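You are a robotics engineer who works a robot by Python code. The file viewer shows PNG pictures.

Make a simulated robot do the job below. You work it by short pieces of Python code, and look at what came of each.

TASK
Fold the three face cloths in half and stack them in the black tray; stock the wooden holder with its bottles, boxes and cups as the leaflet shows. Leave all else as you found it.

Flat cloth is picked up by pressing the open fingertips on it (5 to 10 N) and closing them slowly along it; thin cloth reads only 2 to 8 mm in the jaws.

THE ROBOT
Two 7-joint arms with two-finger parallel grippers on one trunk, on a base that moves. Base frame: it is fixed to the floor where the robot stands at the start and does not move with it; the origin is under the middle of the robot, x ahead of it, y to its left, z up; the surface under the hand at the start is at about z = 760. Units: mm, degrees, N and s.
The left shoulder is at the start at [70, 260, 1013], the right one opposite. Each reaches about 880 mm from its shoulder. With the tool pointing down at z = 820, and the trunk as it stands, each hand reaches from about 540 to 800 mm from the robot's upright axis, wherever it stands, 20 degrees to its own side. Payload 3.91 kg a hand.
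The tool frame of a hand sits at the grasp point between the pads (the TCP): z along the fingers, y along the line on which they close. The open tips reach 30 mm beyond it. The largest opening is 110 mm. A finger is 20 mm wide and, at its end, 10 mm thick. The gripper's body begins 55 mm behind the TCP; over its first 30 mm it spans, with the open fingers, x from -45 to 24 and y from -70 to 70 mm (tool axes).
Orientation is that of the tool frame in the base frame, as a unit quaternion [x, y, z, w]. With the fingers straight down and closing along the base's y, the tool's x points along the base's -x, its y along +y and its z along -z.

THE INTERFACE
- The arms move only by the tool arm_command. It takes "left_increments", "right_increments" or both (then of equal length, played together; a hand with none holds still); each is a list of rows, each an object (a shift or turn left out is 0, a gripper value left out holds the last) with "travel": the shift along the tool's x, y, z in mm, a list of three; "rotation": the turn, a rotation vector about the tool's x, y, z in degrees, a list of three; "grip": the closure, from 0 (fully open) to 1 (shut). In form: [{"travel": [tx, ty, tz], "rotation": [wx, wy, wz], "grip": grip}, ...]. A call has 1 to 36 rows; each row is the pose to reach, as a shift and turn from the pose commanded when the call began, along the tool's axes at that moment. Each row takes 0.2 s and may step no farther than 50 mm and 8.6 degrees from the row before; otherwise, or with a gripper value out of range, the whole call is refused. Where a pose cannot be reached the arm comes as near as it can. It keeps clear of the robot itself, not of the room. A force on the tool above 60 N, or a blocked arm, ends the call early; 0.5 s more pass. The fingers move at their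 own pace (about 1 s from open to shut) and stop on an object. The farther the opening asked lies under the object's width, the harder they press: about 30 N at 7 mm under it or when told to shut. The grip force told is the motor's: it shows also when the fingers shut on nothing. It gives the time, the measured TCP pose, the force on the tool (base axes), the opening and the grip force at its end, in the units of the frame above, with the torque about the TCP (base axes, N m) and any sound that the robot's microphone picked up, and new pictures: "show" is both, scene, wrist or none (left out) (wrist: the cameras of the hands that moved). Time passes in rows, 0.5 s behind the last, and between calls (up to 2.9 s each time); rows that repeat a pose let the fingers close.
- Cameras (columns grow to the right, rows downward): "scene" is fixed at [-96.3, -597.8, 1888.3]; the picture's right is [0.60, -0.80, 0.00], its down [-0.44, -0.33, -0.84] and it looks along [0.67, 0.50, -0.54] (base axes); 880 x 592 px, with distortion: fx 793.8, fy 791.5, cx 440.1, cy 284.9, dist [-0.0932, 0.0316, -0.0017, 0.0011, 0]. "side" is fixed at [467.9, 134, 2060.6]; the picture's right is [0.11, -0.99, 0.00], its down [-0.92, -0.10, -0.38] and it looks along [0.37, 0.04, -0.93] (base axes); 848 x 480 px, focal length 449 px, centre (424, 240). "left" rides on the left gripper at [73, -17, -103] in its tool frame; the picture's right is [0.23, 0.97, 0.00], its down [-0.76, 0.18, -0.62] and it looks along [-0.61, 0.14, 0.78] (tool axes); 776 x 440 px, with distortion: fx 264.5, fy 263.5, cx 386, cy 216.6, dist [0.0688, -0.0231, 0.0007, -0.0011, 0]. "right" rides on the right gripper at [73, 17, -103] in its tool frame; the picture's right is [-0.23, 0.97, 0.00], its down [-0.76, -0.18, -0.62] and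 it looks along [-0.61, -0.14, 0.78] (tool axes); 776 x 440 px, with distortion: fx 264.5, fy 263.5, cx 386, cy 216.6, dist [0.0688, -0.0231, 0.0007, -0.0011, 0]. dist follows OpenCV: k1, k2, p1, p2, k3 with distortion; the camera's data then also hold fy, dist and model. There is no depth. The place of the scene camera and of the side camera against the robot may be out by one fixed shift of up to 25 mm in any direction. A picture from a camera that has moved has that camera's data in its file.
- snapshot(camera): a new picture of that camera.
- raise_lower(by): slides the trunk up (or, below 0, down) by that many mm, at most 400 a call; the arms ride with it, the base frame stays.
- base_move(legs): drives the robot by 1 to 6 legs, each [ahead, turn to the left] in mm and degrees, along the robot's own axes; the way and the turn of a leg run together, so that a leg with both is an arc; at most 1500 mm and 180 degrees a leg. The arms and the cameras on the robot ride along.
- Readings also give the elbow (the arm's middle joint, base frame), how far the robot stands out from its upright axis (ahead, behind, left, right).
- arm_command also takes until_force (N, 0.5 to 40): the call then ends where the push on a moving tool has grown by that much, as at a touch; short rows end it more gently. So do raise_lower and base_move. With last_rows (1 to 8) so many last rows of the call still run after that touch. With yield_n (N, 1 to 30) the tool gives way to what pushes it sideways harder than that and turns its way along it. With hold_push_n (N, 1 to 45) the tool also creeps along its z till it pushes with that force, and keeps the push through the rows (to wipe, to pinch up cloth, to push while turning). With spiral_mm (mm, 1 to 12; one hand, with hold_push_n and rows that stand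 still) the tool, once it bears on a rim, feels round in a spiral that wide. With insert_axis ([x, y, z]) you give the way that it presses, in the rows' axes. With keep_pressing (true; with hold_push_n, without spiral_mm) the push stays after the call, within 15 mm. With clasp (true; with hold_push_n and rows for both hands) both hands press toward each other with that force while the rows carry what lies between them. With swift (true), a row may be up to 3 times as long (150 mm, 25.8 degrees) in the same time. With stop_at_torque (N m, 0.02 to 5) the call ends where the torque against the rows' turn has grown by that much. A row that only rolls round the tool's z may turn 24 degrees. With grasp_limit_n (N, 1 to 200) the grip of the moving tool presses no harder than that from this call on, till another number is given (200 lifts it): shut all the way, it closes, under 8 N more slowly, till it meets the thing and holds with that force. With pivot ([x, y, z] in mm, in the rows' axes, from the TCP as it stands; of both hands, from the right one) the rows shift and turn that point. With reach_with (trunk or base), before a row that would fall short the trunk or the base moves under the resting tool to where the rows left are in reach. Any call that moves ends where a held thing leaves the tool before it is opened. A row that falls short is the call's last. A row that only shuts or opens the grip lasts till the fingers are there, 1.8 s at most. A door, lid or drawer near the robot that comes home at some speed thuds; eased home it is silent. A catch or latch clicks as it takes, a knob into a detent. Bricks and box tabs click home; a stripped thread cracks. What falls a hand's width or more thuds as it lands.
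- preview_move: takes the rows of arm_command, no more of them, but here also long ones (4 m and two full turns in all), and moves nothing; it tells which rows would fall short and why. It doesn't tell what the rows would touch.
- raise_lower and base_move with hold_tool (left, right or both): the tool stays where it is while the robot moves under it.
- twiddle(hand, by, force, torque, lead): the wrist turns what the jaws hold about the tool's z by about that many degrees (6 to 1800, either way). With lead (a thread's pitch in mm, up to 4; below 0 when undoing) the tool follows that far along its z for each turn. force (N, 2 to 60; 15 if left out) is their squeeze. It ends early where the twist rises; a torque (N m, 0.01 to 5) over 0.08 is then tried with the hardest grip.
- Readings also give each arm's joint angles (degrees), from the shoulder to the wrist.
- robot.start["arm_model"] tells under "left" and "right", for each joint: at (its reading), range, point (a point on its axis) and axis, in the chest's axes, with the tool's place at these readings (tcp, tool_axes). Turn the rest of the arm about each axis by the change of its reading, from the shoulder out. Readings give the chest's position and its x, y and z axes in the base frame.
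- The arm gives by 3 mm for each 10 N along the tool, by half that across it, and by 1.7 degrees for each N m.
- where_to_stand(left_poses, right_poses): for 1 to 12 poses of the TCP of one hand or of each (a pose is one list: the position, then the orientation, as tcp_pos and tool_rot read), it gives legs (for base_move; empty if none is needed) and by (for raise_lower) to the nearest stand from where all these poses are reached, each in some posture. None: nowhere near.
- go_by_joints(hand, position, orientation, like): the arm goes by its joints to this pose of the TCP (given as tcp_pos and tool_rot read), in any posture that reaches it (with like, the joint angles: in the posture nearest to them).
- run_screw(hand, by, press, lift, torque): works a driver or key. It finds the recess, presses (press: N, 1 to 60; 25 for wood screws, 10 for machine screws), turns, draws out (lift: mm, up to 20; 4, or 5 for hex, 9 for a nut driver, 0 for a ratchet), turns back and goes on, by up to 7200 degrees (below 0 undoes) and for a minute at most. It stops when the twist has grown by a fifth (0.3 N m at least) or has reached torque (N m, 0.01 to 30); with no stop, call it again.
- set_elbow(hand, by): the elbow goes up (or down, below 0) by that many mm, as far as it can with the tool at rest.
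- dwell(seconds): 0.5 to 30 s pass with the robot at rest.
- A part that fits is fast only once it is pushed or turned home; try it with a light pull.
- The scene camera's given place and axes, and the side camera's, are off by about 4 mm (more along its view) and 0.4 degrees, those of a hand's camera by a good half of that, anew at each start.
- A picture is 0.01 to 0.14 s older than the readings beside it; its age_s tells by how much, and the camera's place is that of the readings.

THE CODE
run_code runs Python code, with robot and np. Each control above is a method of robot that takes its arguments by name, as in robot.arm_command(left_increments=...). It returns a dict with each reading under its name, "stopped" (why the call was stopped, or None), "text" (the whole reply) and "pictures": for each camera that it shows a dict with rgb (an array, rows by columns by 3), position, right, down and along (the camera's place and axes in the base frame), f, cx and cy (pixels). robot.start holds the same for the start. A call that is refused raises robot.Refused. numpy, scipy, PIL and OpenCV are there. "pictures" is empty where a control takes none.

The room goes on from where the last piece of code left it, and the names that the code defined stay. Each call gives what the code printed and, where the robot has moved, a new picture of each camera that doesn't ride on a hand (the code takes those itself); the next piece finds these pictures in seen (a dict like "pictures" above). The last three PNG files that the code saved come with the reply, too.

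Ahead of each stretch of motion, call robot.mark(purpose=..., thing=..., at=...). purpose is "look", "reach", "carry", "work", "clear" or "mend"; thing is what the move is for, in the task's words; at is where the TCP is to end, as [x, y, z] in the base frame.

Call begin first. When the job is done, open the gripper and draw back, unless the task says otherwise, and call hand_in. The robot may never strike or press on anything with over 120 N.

Request:
begin()

```text
The code runs in /workdir/runs/start0.
t: 0.0
left_tcp_pos: [372.9, 105.1, 1015.7]
left_tool_rot: [-0.002, 1.0, 0.0, 0.0]
left_contact_force: [0.0, 0.0, 0.0]
left_torque: [0.0, 0.0, 0.0]
left_gripper_width: 110.0
left_gripper_force: 0.0
left_joint angles: [156.8, 13.4, -122.7, 121.7, -41.9, 48.0, -159.4]
left_elbow: [233.0, 322.0, 1351.0]
right_tcp_pos: [545.8, -344.1, 943.7]
right_tool_rot: [0.002, 1.0, 0.0, 0.0]
right_contact_force: [0.0, 0.0, 0.0]
right_torque: [0.0, 0.0, 0.0]
right_gripper_width: 110.0
right_gripper_force: 0.1
right_joint angles: [134.3, 33.0, -132.1, 91.8, -74.7, 35.4, 140.0]
right_elbow: [321.0, -447.0, 1229.0]
trunk travel left (down, up): [-523.0, 417.0]
robot x, y, heading: [-2.1, -0.8, 0.3]
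stands out: [600.0, 280.0, 400.0, 530.0]
chest position: [0.2, -0.1, 1013.3]
chest axes: [[1.0, 0.0, -0.0002], [0.0, 1.0, 0.0001], [0.0002, -0.0001, 1.0]]
at 0 s; pictures: scene, side
```

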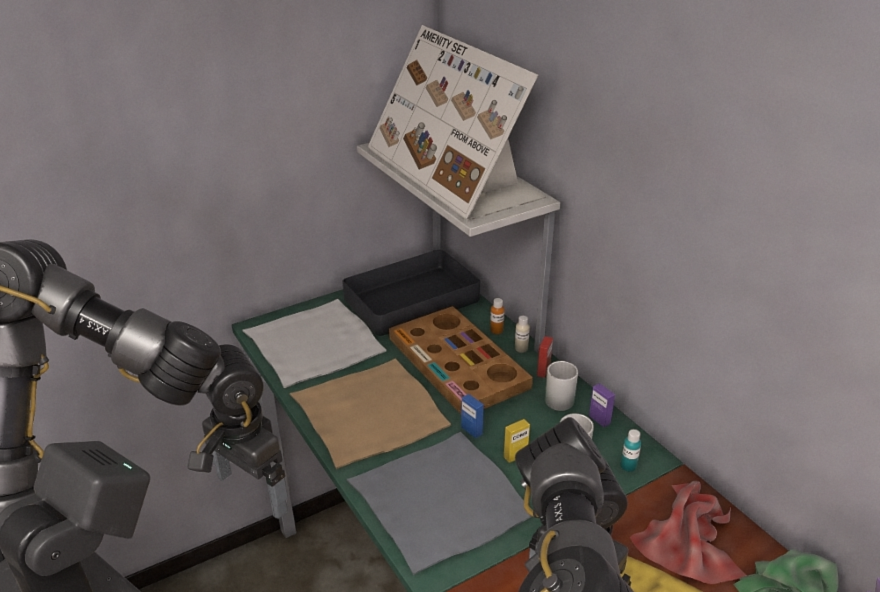

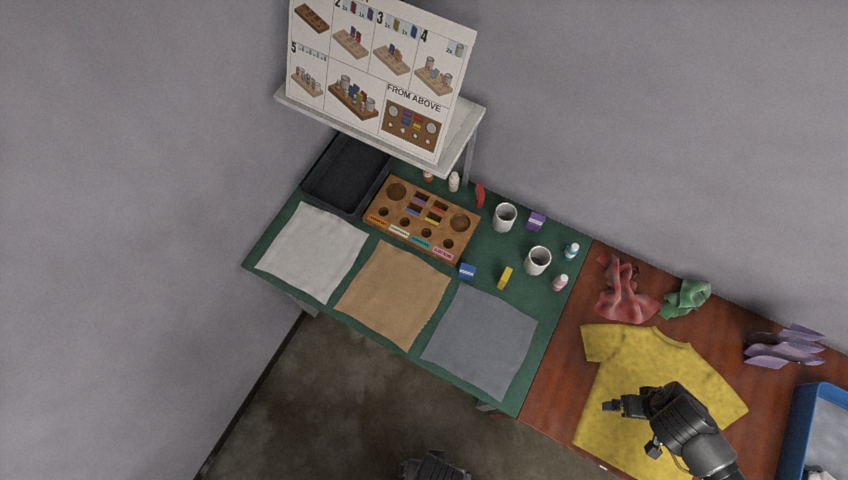

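```python
import numpy as np, cv2, json
from PIL import Image
print(robot.start.keys())
for k,v in robot.start.items():
    if k not in('pictures','text'): print(k, v)
P={}
for c in ['scene','side','left','right']:
    r=robot.snapshot(camera=c)
    p=r['pictures'][c]; P[c]=p
    print(c,{k:v for k,v in p.items() if k!='rgb'})
    Image.fromarray(p['rgb']).save(f'{c}0.png')
```

```text
dict_keys(['stopped', 'text', 't', 'left_tcp_pos', 'left_tool_rot', 'left_contact_force', 'left_torque', 'left_gripper_width', 'left_gripper_force', 'left_joint angles', 'left_elbow', 'right_tcp_pos', 'right_tool_rot', 'right_contact_force', 'right_torque', 'right_gripper_width', 'right_gripper_force', 'right_joint angles', 'right_elbow', 'trunk travel left (down, up)', 'robot x, y, heading', 'stands out', 'chest position', 'chest axes', 'pictures', 'arm_model'])
stopped None
t 0.0
left_tcp_pos [372.9, 105.1, 1015.7]
left_tool_rot [-0.002, 1.0, 0.0, 0.0]
left_contact_force [0.0, 0.0, 0.0]
left_torque [0.0, 0.0, 0.0]
left_gripper_width 110.0
left_gripper_force 0.0
left_joint angles [156.8, 13.4, -122.7, 121.7, -41.9, 48.0, -159.4]
left_elbow [233.0, 322.0, 1351.0]
right_tcp_pos [545.8, -344.1, 943.7]
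right_tool_rot [0.002, 1.0, 0.0, 0.0]
right_contact_force [0.0, 0.0, 0.0]
right_torque [0.0, 0.0, 0.0]
right_gripper_width 110.0
right_gripper_force 0.1
right_joint angles [134.3, 33.0, -132.1, 91.8, -74.7, 35.4, 140.0]
right_elbow [321.0, -447.0, 1229.0]
trunk travel left (down, up) [-523.0, 417.0]
robot x, y, heading [-2.1, -0.8, 0.3]
stands out [600.0, 280.0, 400.0, 530.0]
chest position [0.2, -0.1, 1013.3]
chest axes [[1.0, 0.0, -0.0002], [0.0, 1.0, 0.0001], [0.0002, -0.0001, 1.0]]
arm_model {'left': {'at': [156.75, 13.37, -122.68, 121.71, -41.86, 47.98, -159.44], 'range': [[-66.0, 170.0], [-23.0, 147.0], [-147.0, 147.0], [2.0, 144.0], [-84.0, 84.0], [-115.0, 115.0], [-172.0, 172.0]], 'point': [[69.8, 187.9, 0.1], [69.8, 260.2, 0.1], [113.4, 286.5, 101.5], [232.9, 322.4, 337.3], [318.6, 125.2, 244.5], [372.6, 105.2, 192.6], [372.6, 105.2, 137.6]], 'axis': [[0.0, -1.0, 0.0001], [-0.9189, 0.0, 0.3946], [-0.3839, -0.2313, -0.8939], [0.7241, 0.5253, -0.4469], [-0.6277, 0.2336, -0.7425], [0.3487, 0.9372, 0.0001], [0.0004, -0.0003, 1.0]], 'slides': [False, False, False, False, False, False, False], 'tcp': [372.5, 105.2, 2.6], 'tool_axes': [[-1.0, -0.0026, 0.0004], [-0.0026, 1.0, 0.0003], [-0.0004, 0.0003, -1.0]]}, 'right': {'at': [134.31, 33.03, -132.05, 91.77, -74.74, 35.38, 140.04], 'range': [[-66.0, 170.0], [-23.0, 147.0], [-147.0, 147.0], [2.0, 144.0], [-84.0, 84.0], [-115.0, 115.0], [-172.0, 172.0]], 'point': [[69.8, -187.7, 0.1], [69.8, -260.1, 0.1], [137.9, -321.9, 66.6], [320.3, -447.0, 215.7], [511.0, -315.0, 183.9], [545.4, -344.0, 120.7], [545.4, -344.0, 65.7]], 'axis': [[0.0, -1.0, 0.0001], [0.6987, -0.0001, -0.7154], [0.5998, -0.545, 0.5858], [-0.2576, 0.5616, 0.7863], [0.6229, -0.5256, 0.5795], [0.6448, 0.7644, 0.0002], [0.0005, -0.0002, -1.0]], 'slides': [False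, False, False, False, False, False, False], 'tcp': [545.5, -344.0, -69.3], 'tool_axes': [[-1.0, 0.0034, -0.0005], [0.0034, 1.0, -0.0002], [0.0005, -0.0002, -1.0]]}}
scene {'position': array([ -96.3, -597.8, 1888.3]), 'right': array([ 0.5993, -0.8005,  0.    ]), 'down': array([-0.4353, -0.3259, -0.8393]), 'along': array([ 0.6719,  0.503 , -0.5437]), 'f': 793.8, 'cx': 440.1, 'cy': 284.9, 'fy': 791.5, 'dist': array([-0.0932,  0.0316, -0.0017,  0.0011,  0.    ]), 'model': 'radial', 'age_s': 0.1}
side {'position': array([ 467.9,  134. , 2060.6]), 'right': array([ 0.1128, -0.9936,  0.    ]), 'down': array([-0.9203, -0.1045, -0.377 ]), 'along': array([ 0.3745,  0.0425, -0.9262]), 'f': 449.4, 'cx': 424.0, 'cy': 240.0, 'age_s': 0.101}
left {'position': array([ 299.6,   87.2, 1119.8]), 'right': array([-0.2297,  0.9732,  0.0012]), 'down': array([0.7617, 0.1789, 0.6228]), 'along': array([ 0.606 ,  0.1439, -0.7824]), 'f': 264.5, 'cx': 386.0, 'cy': 216.6, 'fy': 263.5, 'dist': array([ 0.0688, -0.0231,  0.0007, -0.0011,  0.    ]), 'model': 'radial', 'age_s': 0.036}
right {'position': array([ 472.6, -326. , 1046.3]), 'right': array([2.305e-01, 9.731e-01, 5.000e-04]), 'down': array([ 0.7609, -0.1806,  0.6233]), 'along': array([ 0.6066, -0.1433, -0.782 ]), 'f': 264.5, 'cx': 386.0, 'cy': 216.6, 'fy': 263.5, 'dist': array([ 0.0688, -0.0231,  0.0007, -0.0011,  0.    ]), 'model': 'radial', 'age_s': 0.037}
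at 0 s; pictures: side0.png, left0.png, right0.png
```

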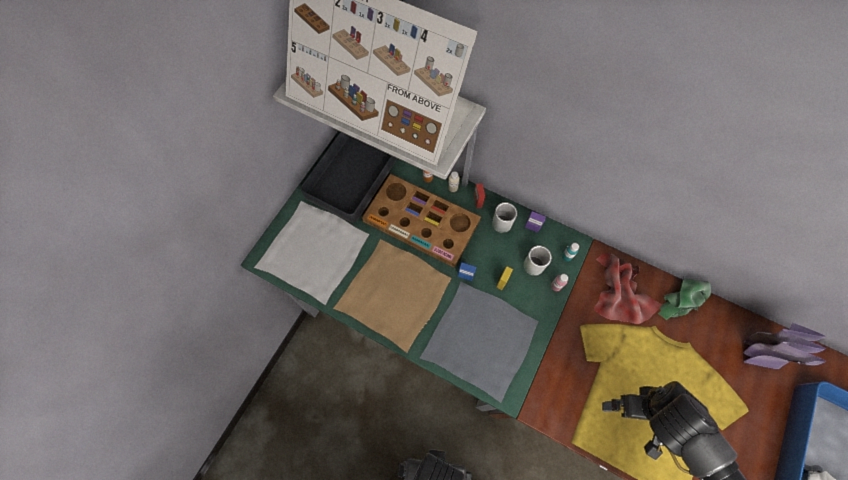

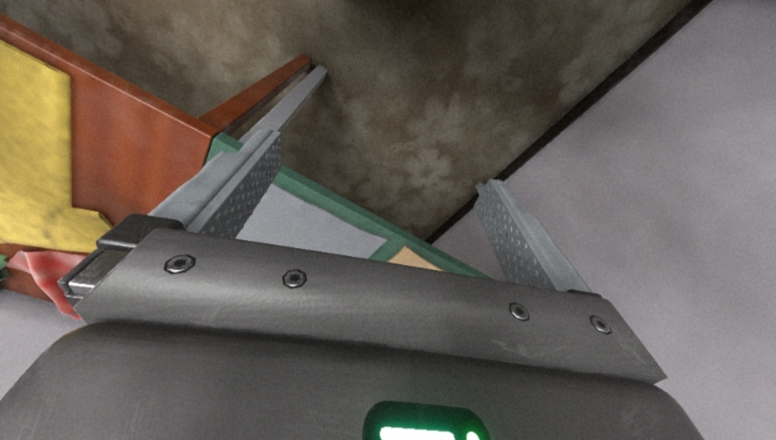

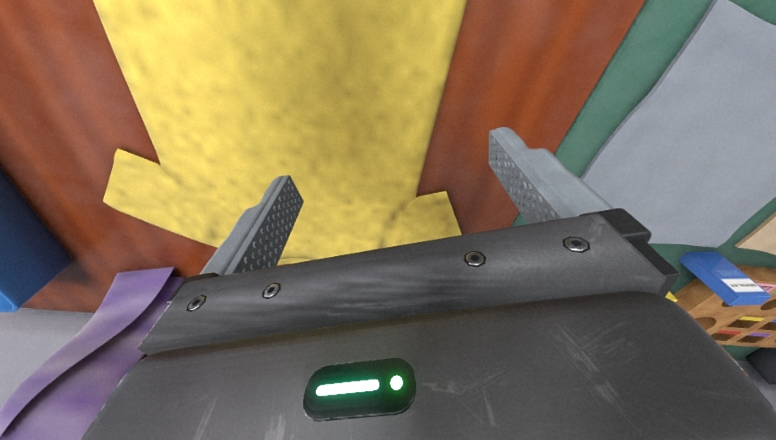

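```python
def avg(c,n=8):
    ims=[];
    for i in range(n):
        p=robot.snapshot(camera=c)['pictures'][c]; ims.append(p['rgb'].astype(float))
    p=dict(p); p['rgb']=np.clip(np.mean(ims,0),0,255).astype(np.uint8); return p
def crop(p,box,s,name,grid=0,gam=1.0):
    im=p['rgb'] if isinstance(p,dict) else p
    x0,y0,x1,y1=box
    a=cv2.resize(im[y0:y1,x0:x1],None,fx=s,fy=s,interpolation=cv2.INTER_CUBIC)
    if gam!=1: a=(255*(a/255.)**gam).astype(np.uint8)
    a=np.ascontiguousarray(a)
    if grid:
        for x in range((x0//grid+1)*grid,x1,grid):
            X=int((x-x0+.5)*s); cv2.line(a,(X,0),(X,8),(255,255,0),1); cv2.putText(a,str(x),(X-12,20),0,.38,(255,255,0),1)
        for y in range((y0//grid+1)*grid,y1,grid):
            Y=int((y-y0+.5)*s); cv2.line(a,(0,Y),(8,Y),(255,255,0),1); cv2.putText(a,str(y),(10,Y+4),0,.38,(255,255,0),1)
    Image.fromarray(a).save(name); return a
S0=avg('scene',12); D0=avg('side',12)
crop(S0,(355,15,555,230),5,'a.png',gam=.8)
crop(D0,(275,0,490,175),6,'b.png',gam=.8)
crop(S0,(330,240,670,500),4,'c.png',20,gam=.75)
```

```text
at 0 s; pictures: a.png, b.png, c.png
```

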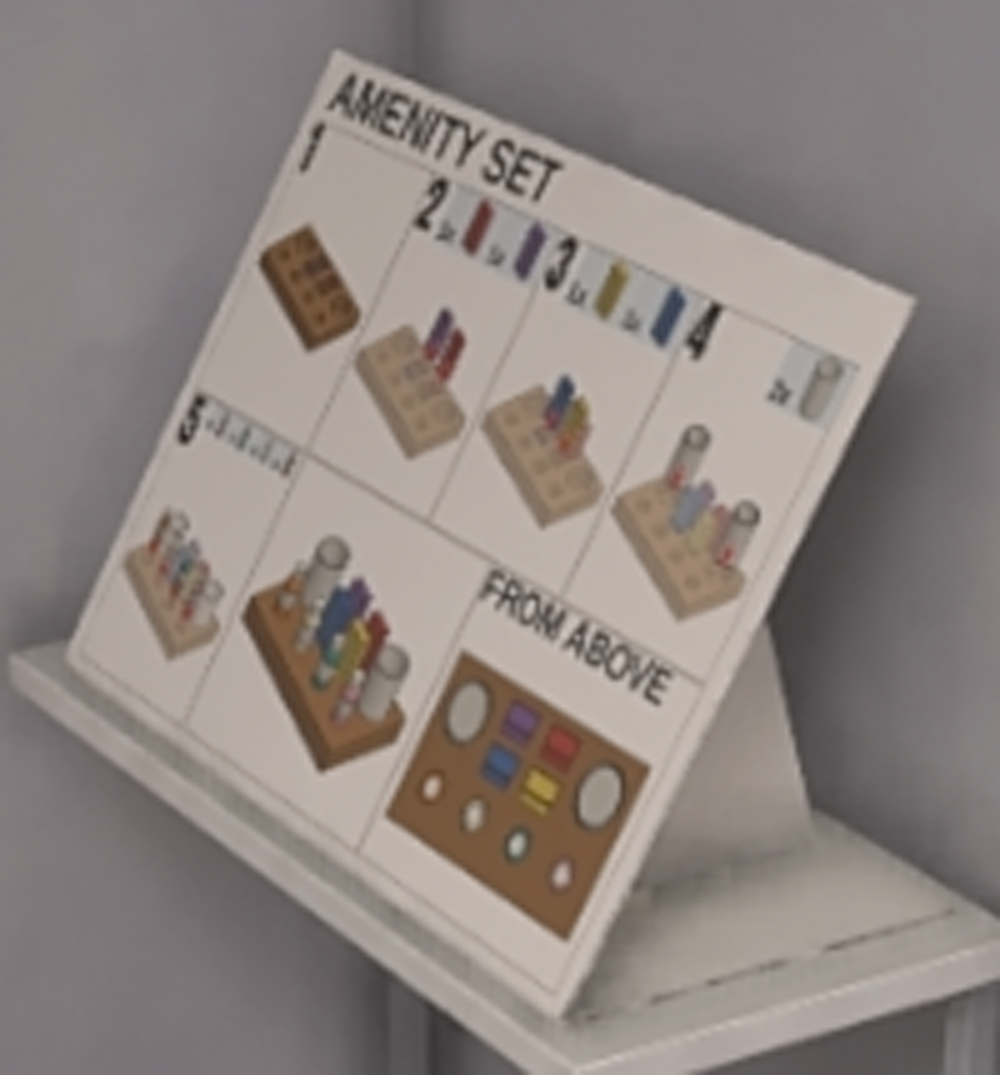

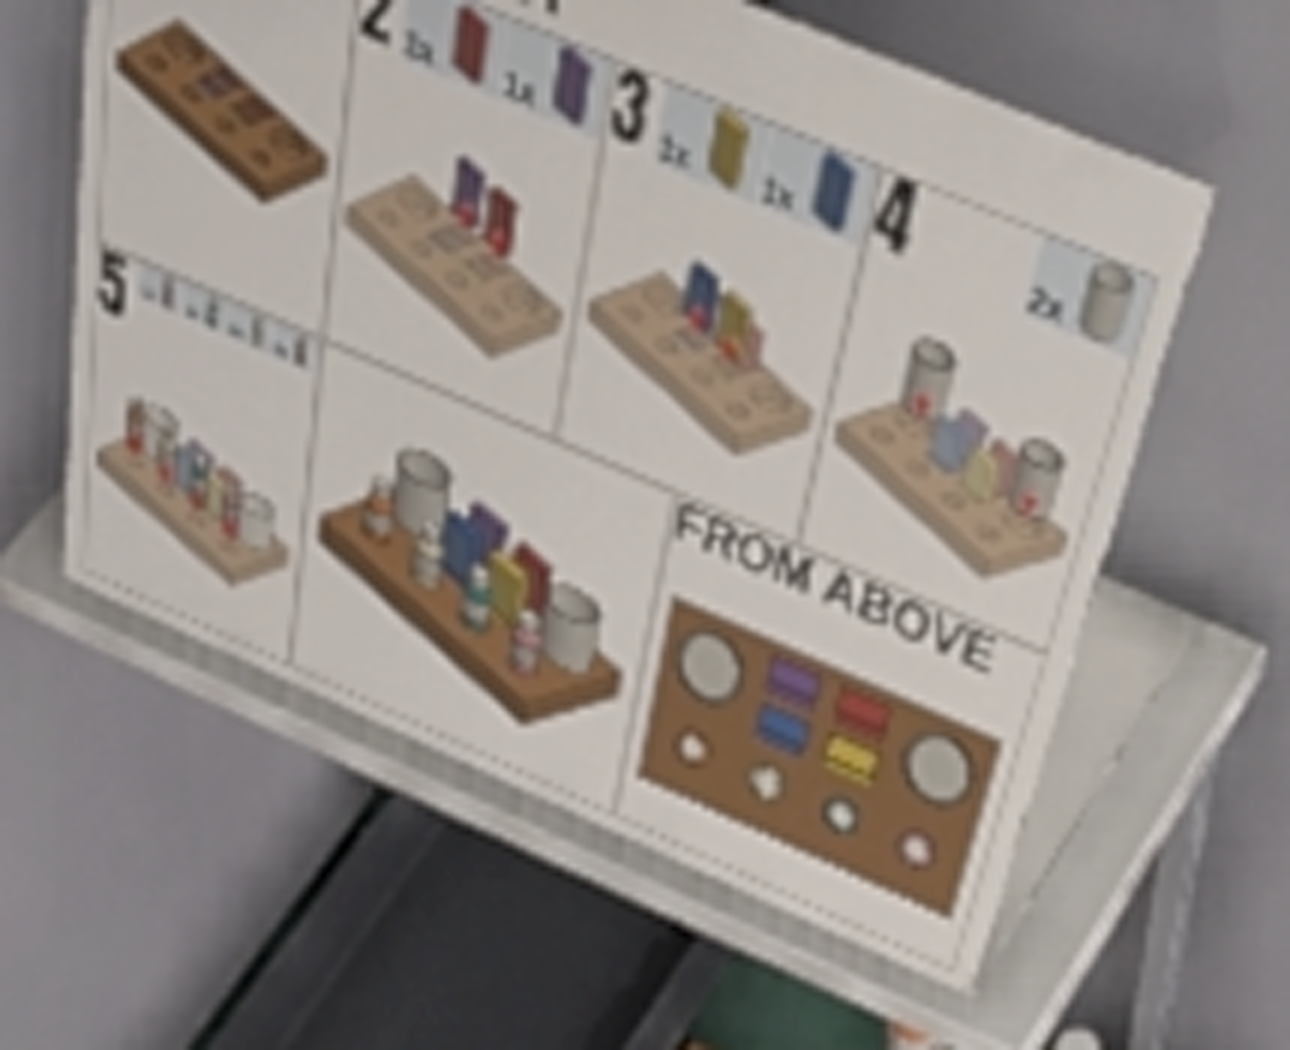

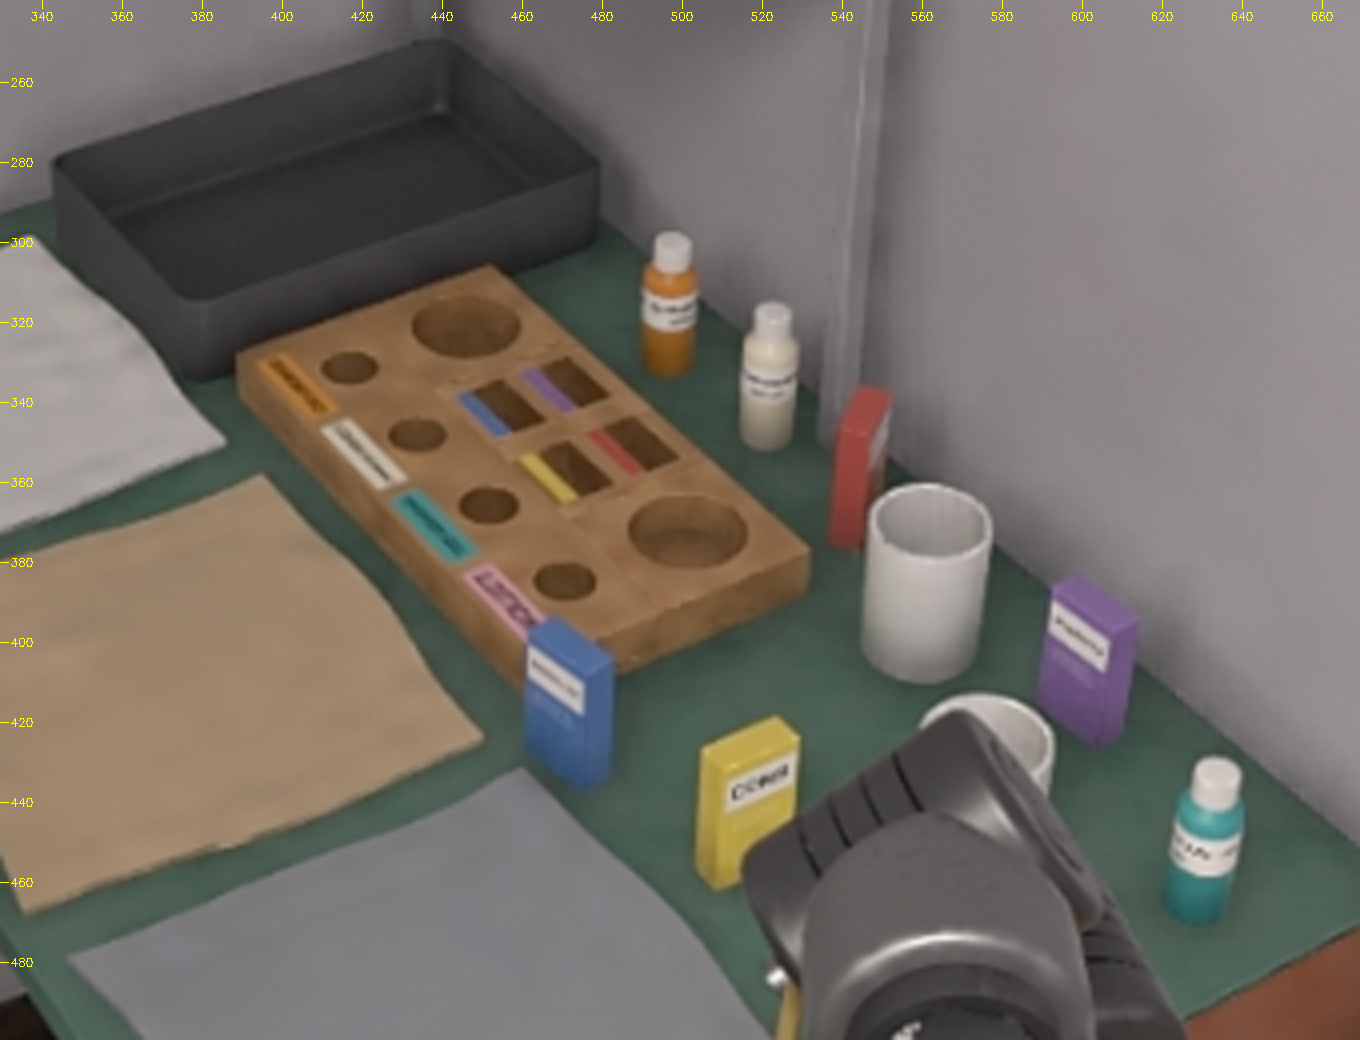

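```python
from scipy.spatial.transform import Rotation as Rot
from scipy.optimize import least_squares
def KD(p):
    K=np.array([[p['f'],0,p['cx']],[0,p.get('fy',p['f']),p['cy']],[0,0,1.]])
    return K,np.array(p.get('dist',np.zeros(5)),float)
def Rc(p): return np.array([p['right'],p['down'],p['along']],float)
def proj(p,X):
    X=np.asarray(X,float); sh=X.shape
    c=(X.reshape(-1,3)-p['position'])@Rc(p).T
    K,d=KD(p)
    x=c[:,0]/c[:,2]; y=c[:,1]/c[:,2]; r2=x*x+y*y
    rad=1+d[0]*r2+d[1]*r2**2+d[4]*r2**3
    xd=x*rad+2*d[2]*x*y+d[3]*(r2+2*x*x); yd=y*rad+d[2]*(r2+2*y*y)+2*d[3]*x*y
    uv=np.stack([K[0,0]*xd+K[0,2],K[1,1]*yd+K[1,2]],1)
    uv[(c[:,2]<=0)|(r2>3.6)]=-1e4
    return uv.reshape(sh[:-1]+(2,))
def ray(p,uv):
    K,d=KD(p)
    n=cv2.undistortPointsIter(np.array([[uv]],float),K,d,None,None,(3,100,1e-9))[0,0]
    v=np.array([n[0],n[1],1.])@Rc(p); return v/np.linalg.norm(v)
def onz(p,uv,z):
    v=ray(p,uv); o=np.array(p['position'],float); return o+v*(z-o[2])/v[2]
def tri(*obs):
    A=np.zeros((3,3)); b=np.zeros(3)
    for p,uv in obs:
        v=ray(p,uv); M=np.eye(3)-np.outer(v,v); A+=M; b+=M@p['position']
    X=np.linalg.solve(A,b)
    res=[np.linalg.norm(np.cross(ray(p,uv),X-p['position'])) for p,uv in obs]
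    return X,np.round(res,1)
def ortho(p,z,xr,yr,s,name=None,grid=50,gam=.8):
    # picture: up = +x, left = +y
    xs=np.arange(xr[1],xr[0],-1/s); ys=np.arange(yr[1],yr[0],-1/s)
    Y,X=np.meshgrid(ys,xs); uv=proj(p,np.stack([X,Y,np.full_like(X,z)],-1)).astype(np.float32)
    a=cv2.remap(p['rgb'],uv[...,0],uv[...,1],cv2.INTER_CUBIC)
    a=np.ascontiguousarray((255*(a/255.)**gam).astype(np.uint8))
    if grid:
        o=a.copy()
        for x in range(int(np.ceil(xr[0]/grid))*grid,int(xr[1]),grid):
            r=int(round((xr[1]-x)*s)); cv2.line(o,(0,r),(a.shape[1],r),(0,255,255),1); cv2.putText(a,str(x),(2,r-2),0,.4,(255,255,0),1);cv2.putText(o,str(x),(2,r-2),0,.4,(255,255,0),1)
        for y in range(int(np.ceil(yr[0]/grid))*grid,int(yr[1]),grid):
            c=int(round((yr[1]-y)*s)); cv2.line(o,(c,0),(c,a.shape[0]),(0,255,255),1); cv2.putText(a,str(y),(c+2,12),0,.4,(255,255,0),1);cv2.putText(o,str(y),(c+2,12),0,.4,(255,255,0),1)
        a=cv2.addWeighted(a,.7,o,.3,0)
    if name: Image.fromarray(a).save(name)
    return a
ortho(D0,760,(380,1300),(-400,800),1.1,'a.png')
ortho(S0,760,(380,1300),(-400,800),1.1,'b.png')
crop(D0,(290,120,610,310),4,'c.png',20,gam=.75)
```

```text
at 0 s; pictures: a.png, b.png, c.png
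```

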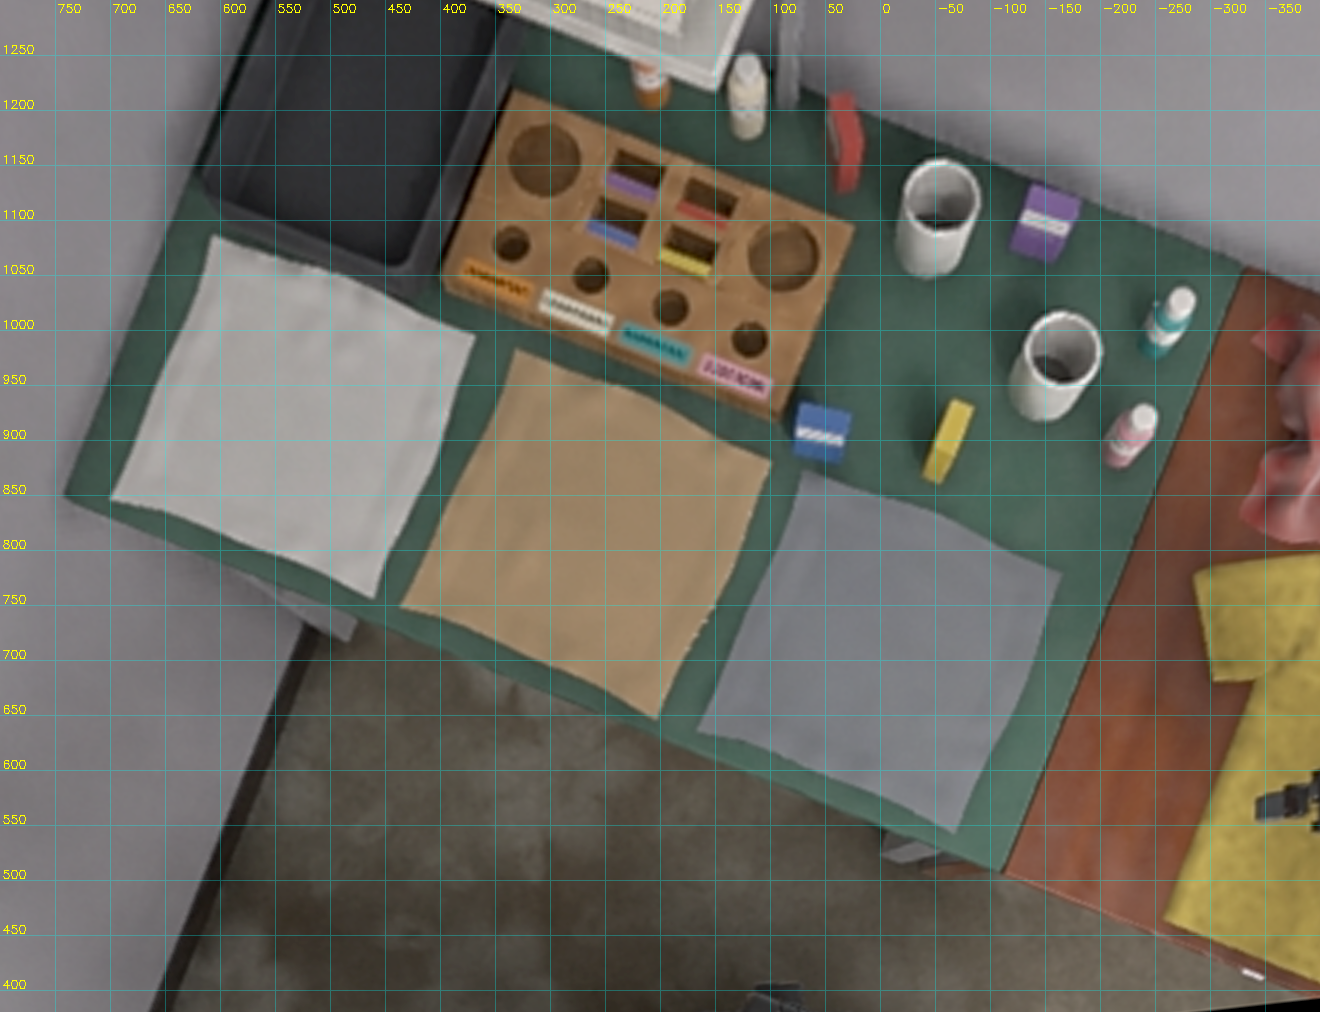

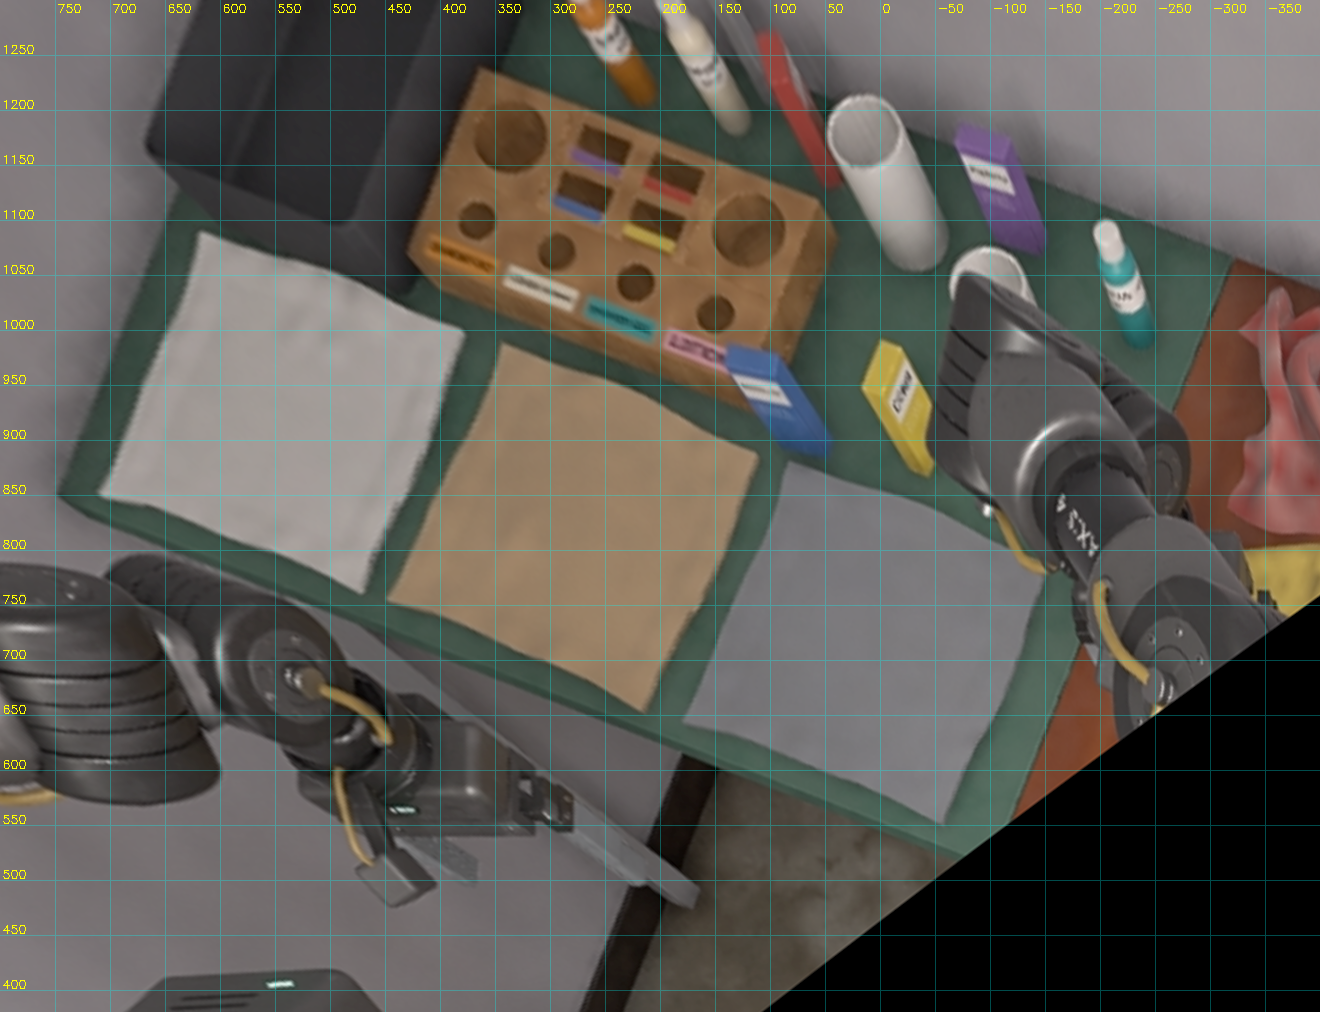

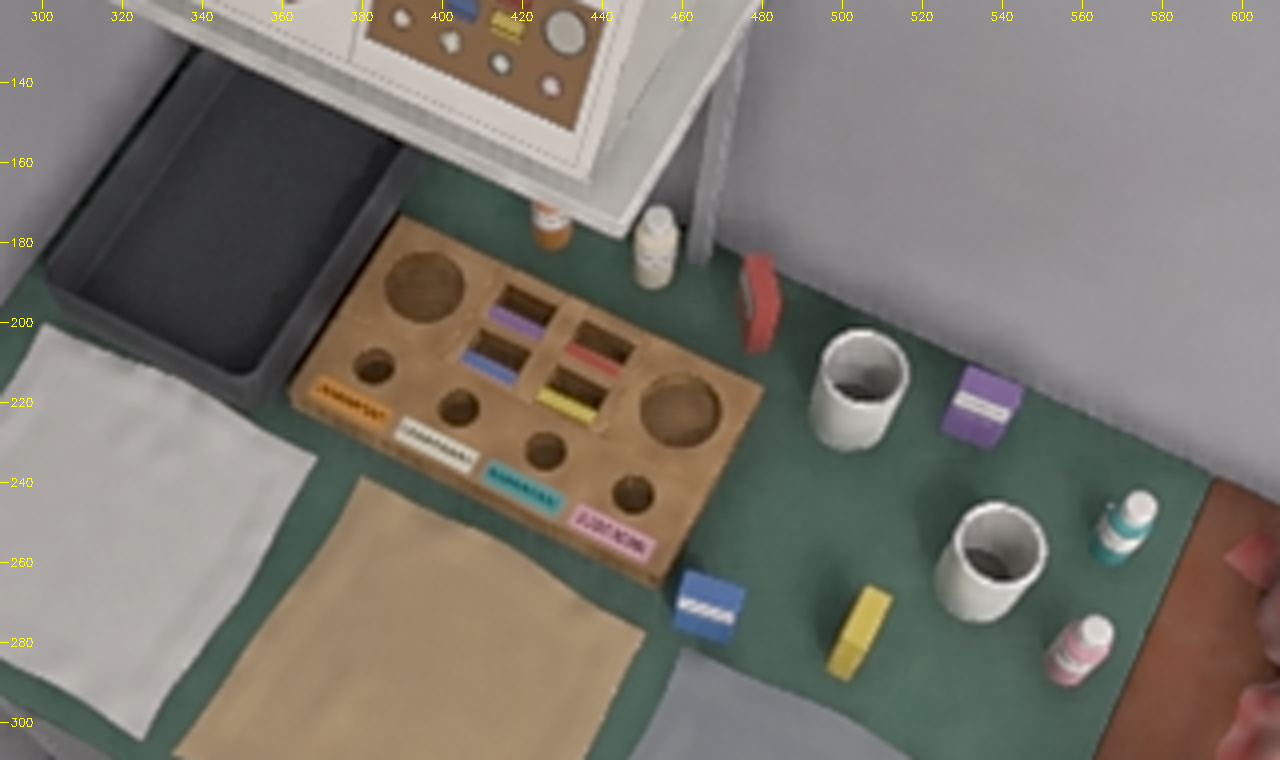

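```python
th=np.radians(-21.8); U=np.array([np.cos(th),np.sin(th),0]); V=np.array([-np.sin(th),np.cos(th),0]); Z=np.array([0,0,1.])
def T(X): X=np.asarray(X,float); return np.round(np.stack([X@U,X@V,X[...,2]],-1),1)
def B(u,v,z): return u*U+v*V+z*Z
crop(S0,(340,130,580,380),5,'a.png',10,gam=.75)
crop(D0,(260,70,500,260),5,'b.png',10,gam=.75)
crop(S0,(120,290,560,592),3,'c.png',20,gam=.6)
```

```text
at 0 s; pictures: a.png, b.png, c.png
```

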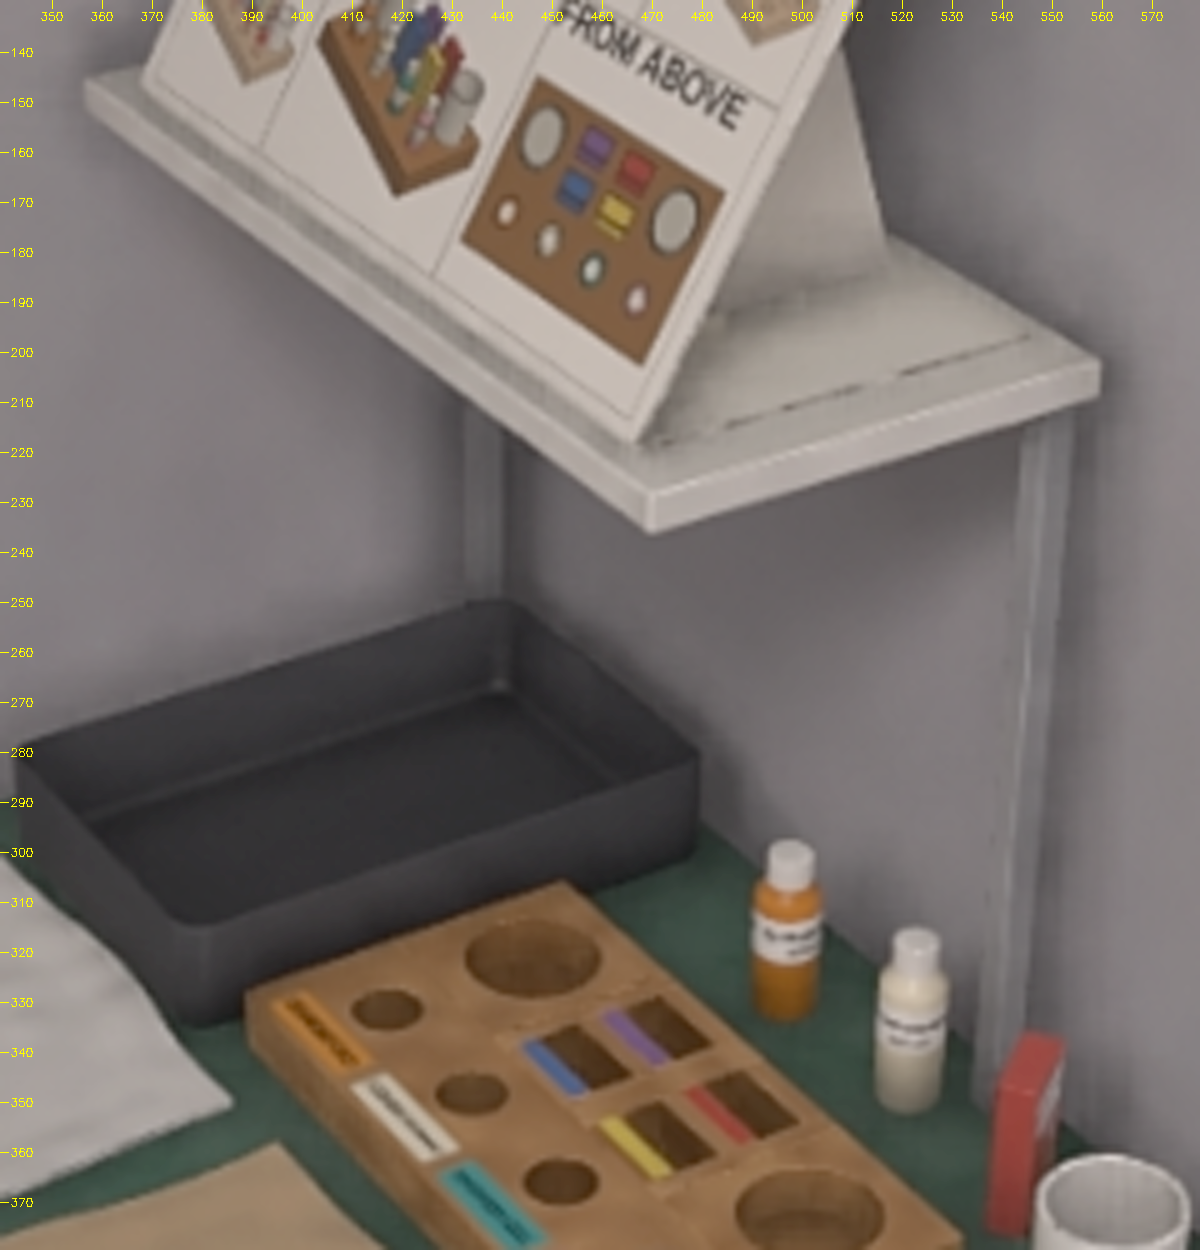

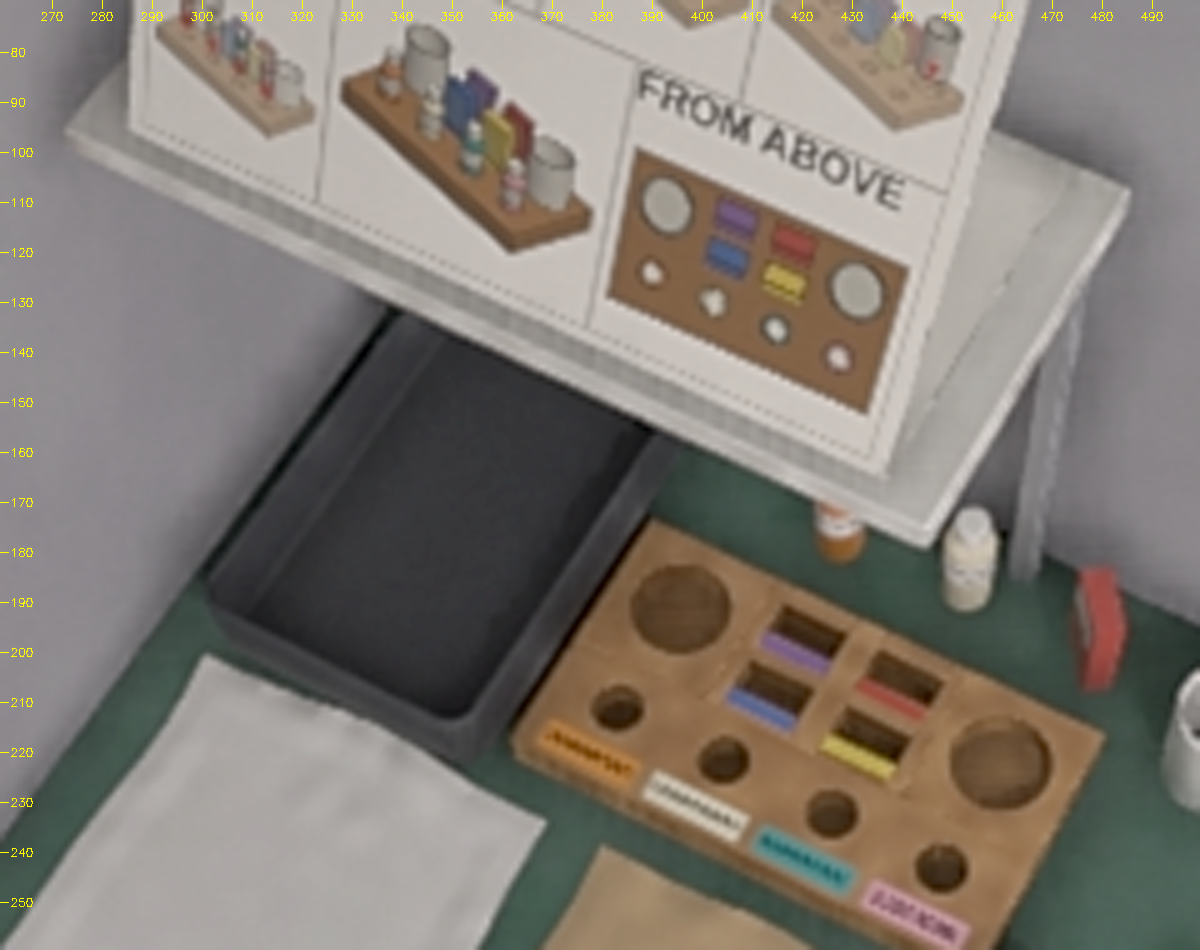

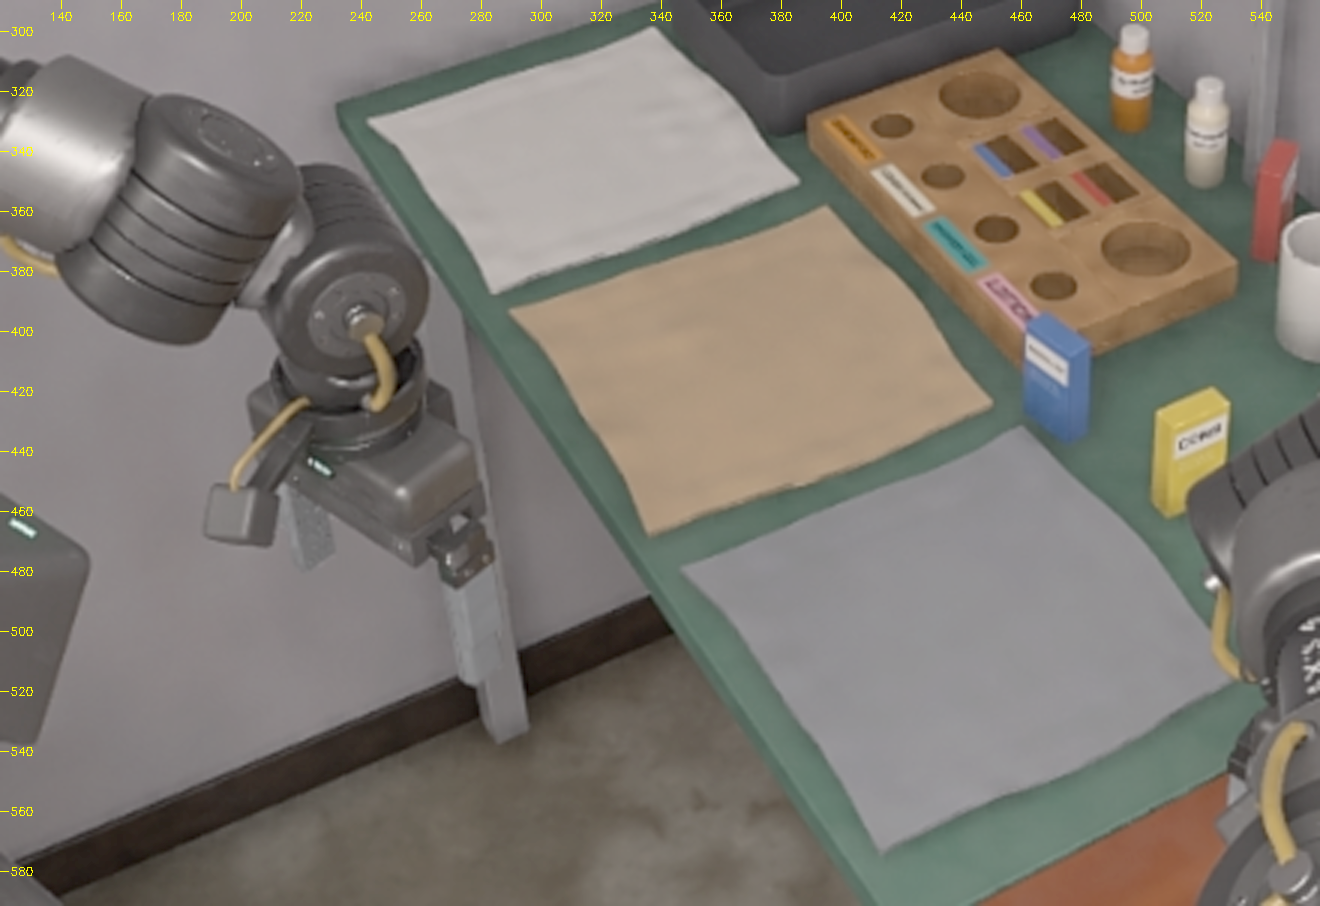

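```python
def cp(box,s,X,Y): return (box[0]+X/s-.5, box[1]+Y/s-.5)
a=lambda X,Y: cp((340,130),5,X,Y); b=lambda X,Y: cp((260,70),5,X,Y); c=lambda X,Y: cp((120,290),3,X,Y)
d=lambda X,Y: cp((290,120),4,X,Y); e=lambda X,Y: cp((330,240),4,X,Y)
pts={
'shelf FR top':(a(652,492),b(930,529)),
'shelf FL top':(a(85,82),b(66,131)),
'shelf BR top':(a(1101,360),b(1130,188)),
'leaf BR':(a(640,440),b(885,476)),
'leaf BL':(a(141,88),b(130,128)),
'leaf TR':(cp((355,15),5,916,299),cp((275,0),6,1215,188)),
'hold BL':(a(565,879),b(654,517)),
'hold BR':(e(810,548),b(1105,737)),
'hold FL':(a(246,994),b(513,738)),
'h1':(a(387,1010),b(618,707)),
'h2':(a(472,1094),b(724,760)),
'h3':(a(561,1182),b(832,814)),
'h4':(e(565,581),b(941,868)),
'c1':(a(533,958),b(681,609)),
'c2':(e(688,532),b(1001,762)),
'white BR':(a(234,1102),b(547,822)),
'white BL':(c(655,27),b(205,654)),
'tan BL':(a(277,1143),b(603,846)),
'tan BR':(c(994,403),d(647,633)),
'grey BL':(c(1021,426),d(682,647)),
'white FR':(c(493,295),d(143,740)),
'tan FL':(c(509,312),d(172,753)),
'tray FR':(a(195,925),b(455,720)),
'tray FL':(a(17,765),b(209,590)),
'cup1':(e(930,522),d(864,368)),
'teal top':(e(1218,772),d(1141,505)),
'white top':(a(916,938),b(974,520)),
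'red top':(e(864,408),d(761,275)),
'purple top':(e(1097,600),d(993,380)),
'blue top':(e(570,643),d(714,585)),
'yellow top':(e(750,742),d(868,610)),
'post':(a(1000,1110),b(1025,573)),
}
for k,(s,dd) in pts.items():
    X,r=tri((S0,s),(D0,dd)); print(f'{k:14s}',np.round(X,1),T(X),r)
print('wall floor',T(onz(S0,c(530,698),0)),T(onz(S0,c(70,893),0)),T(onz(D0,(303,318),0)),T(onz(D0,(205,478),0)))
print('wall', T(onz(S0,c(530,652),80)))
print('leg',T(onz(S0,c(500,742),0)))
print('table',T(onz(D0,(242,265),760)),T(onz(D0,(516,419),760)),T(onz(D0,(593,239),760)))
```

```text
shelf FR top   [ 992.9  145.3 1164.5] [ 867.9  503.7 1164.5] [1.7 1.7]
shelf FL top   [1176.7  597.2 1154.7] [ 870.7  991.5 1154.7] [2.5 2.5]
shelf BR top   [1195.7   66.2 1162.6] [1085.6  505.5 1162.6] [1.9 1.9]
leaf BR        [1016.2  168.1 1169.3] [ 881.1  533.4 1169.3] [1.1 1.1]
leaf BL        [1178.2  563.4 1159.7] [ 884.7  960.6 1159.7] [2.5 2.5]
leaf TR        [1154.5  113.  1427.1] [1029.9  533.7 1427.1] [1.7 1.7]
hold BL        [1193.7  327.3  802.3] [986.8 747.2 802.3] [2.7 2.7]
hold BR        [1068.6   28.5  808.7] [981.6 423.3 808.7] [1.4 1.4]
hold FL        [1030.   392.   800.1] [810.7 746.5 800.1] [2.4 2.4]
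h1             [1057.6  330.3  801.9] [859.3 699.4 801.9] [2.3 2.3]
h2             [1029.1  259.9  802.6] [859.  623.5 802.6] [1.9 1.9]
h3             [1000.3  189.8  804.3] [858.3 547.6 804.3] [1.6 1.6]
h4             [972.9 120.5 804.2] [858.6 473.1 804.2] [1.3 1.3]
c1             [1129.9  300.4  802.8] [937.6 698.6 802.8] [1.8 1.8]
c2             [1046.3   90.7  804.2] [937.8 472.8 804.2] [1.8 1.8]
white BR       [987.9 366.4 773.9] [781.2 707.1 773.9] [1.5 1.5]
white BL       [1080.2  604.   771. ] [778.6 961.9 771. ] [1.5 1.5]
tan BL         [974.8 329.3 776. ] [782.7 667.8 776. ] [1.9 1.9]
tan BR         [873.8  99.4 778. ] [774.3 416.8 778. ] [1.5 1.5]
grey BL        [866.5  72.3 777.4] [777.6 388.9 777.4] [1. 1.]
white FR       [752.5 458.2 772. ] [528.6 704.9 772. ] [1.8 1.8]
tan FL         [745.5 434.9 772.8] [530.7 680.7 772.8] [1.4 1.4]
tray FR        [1027.5  422.2  827.3] [797.2 773.6 827.3] [0.2 0.2]
tray FL        [1102.6  598.7  810.9] [801.4 965.4 810.9] [5.3 5.3]
cup1           [1070.1  -39.3  858.8] [1008.1  360.9  858.8] [1.9 1.9]
teal top       [ 982.3 -241.1  863.1] [1001.6  141.   863.1] [0.9 0.9]
white top      [1179.4  123.1  861.9] [1049.3  552.3  861.9] [2.5 2.5]
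red top        [1142.5   41.5  852.3] [1045.4  462.8  852.3] [2.4 2.4]
purple top     [1072.9 -135.   853.3] [1046.3  273.1  853.3] [2.8 2.8]
blue top       [889.5  58.5 852.7] [804.2 384.6 852.7] [3. 3.]
yellow top     [882.9 -50.5 852.6] [838.5 281.  852.6] [3.5 3.5]
post           [1199.8   85.   768.7] [1082.4  524.5  768.7] [1.6 1.6]
wall floor [591.5 996.    0. ] [125.4 997.    0. ] [ 515.2 1003.6    0. ] [-220.9  985.1    0. ]
wall [595.  982.5  80. ]
leg [543.8 959.5   0. ]
table [514.7 999.6 760. ] [510.4  84.9 760. ] [1104.1   85.   760. ]
at 0 s; pictures: none, as the robot has not moved
```

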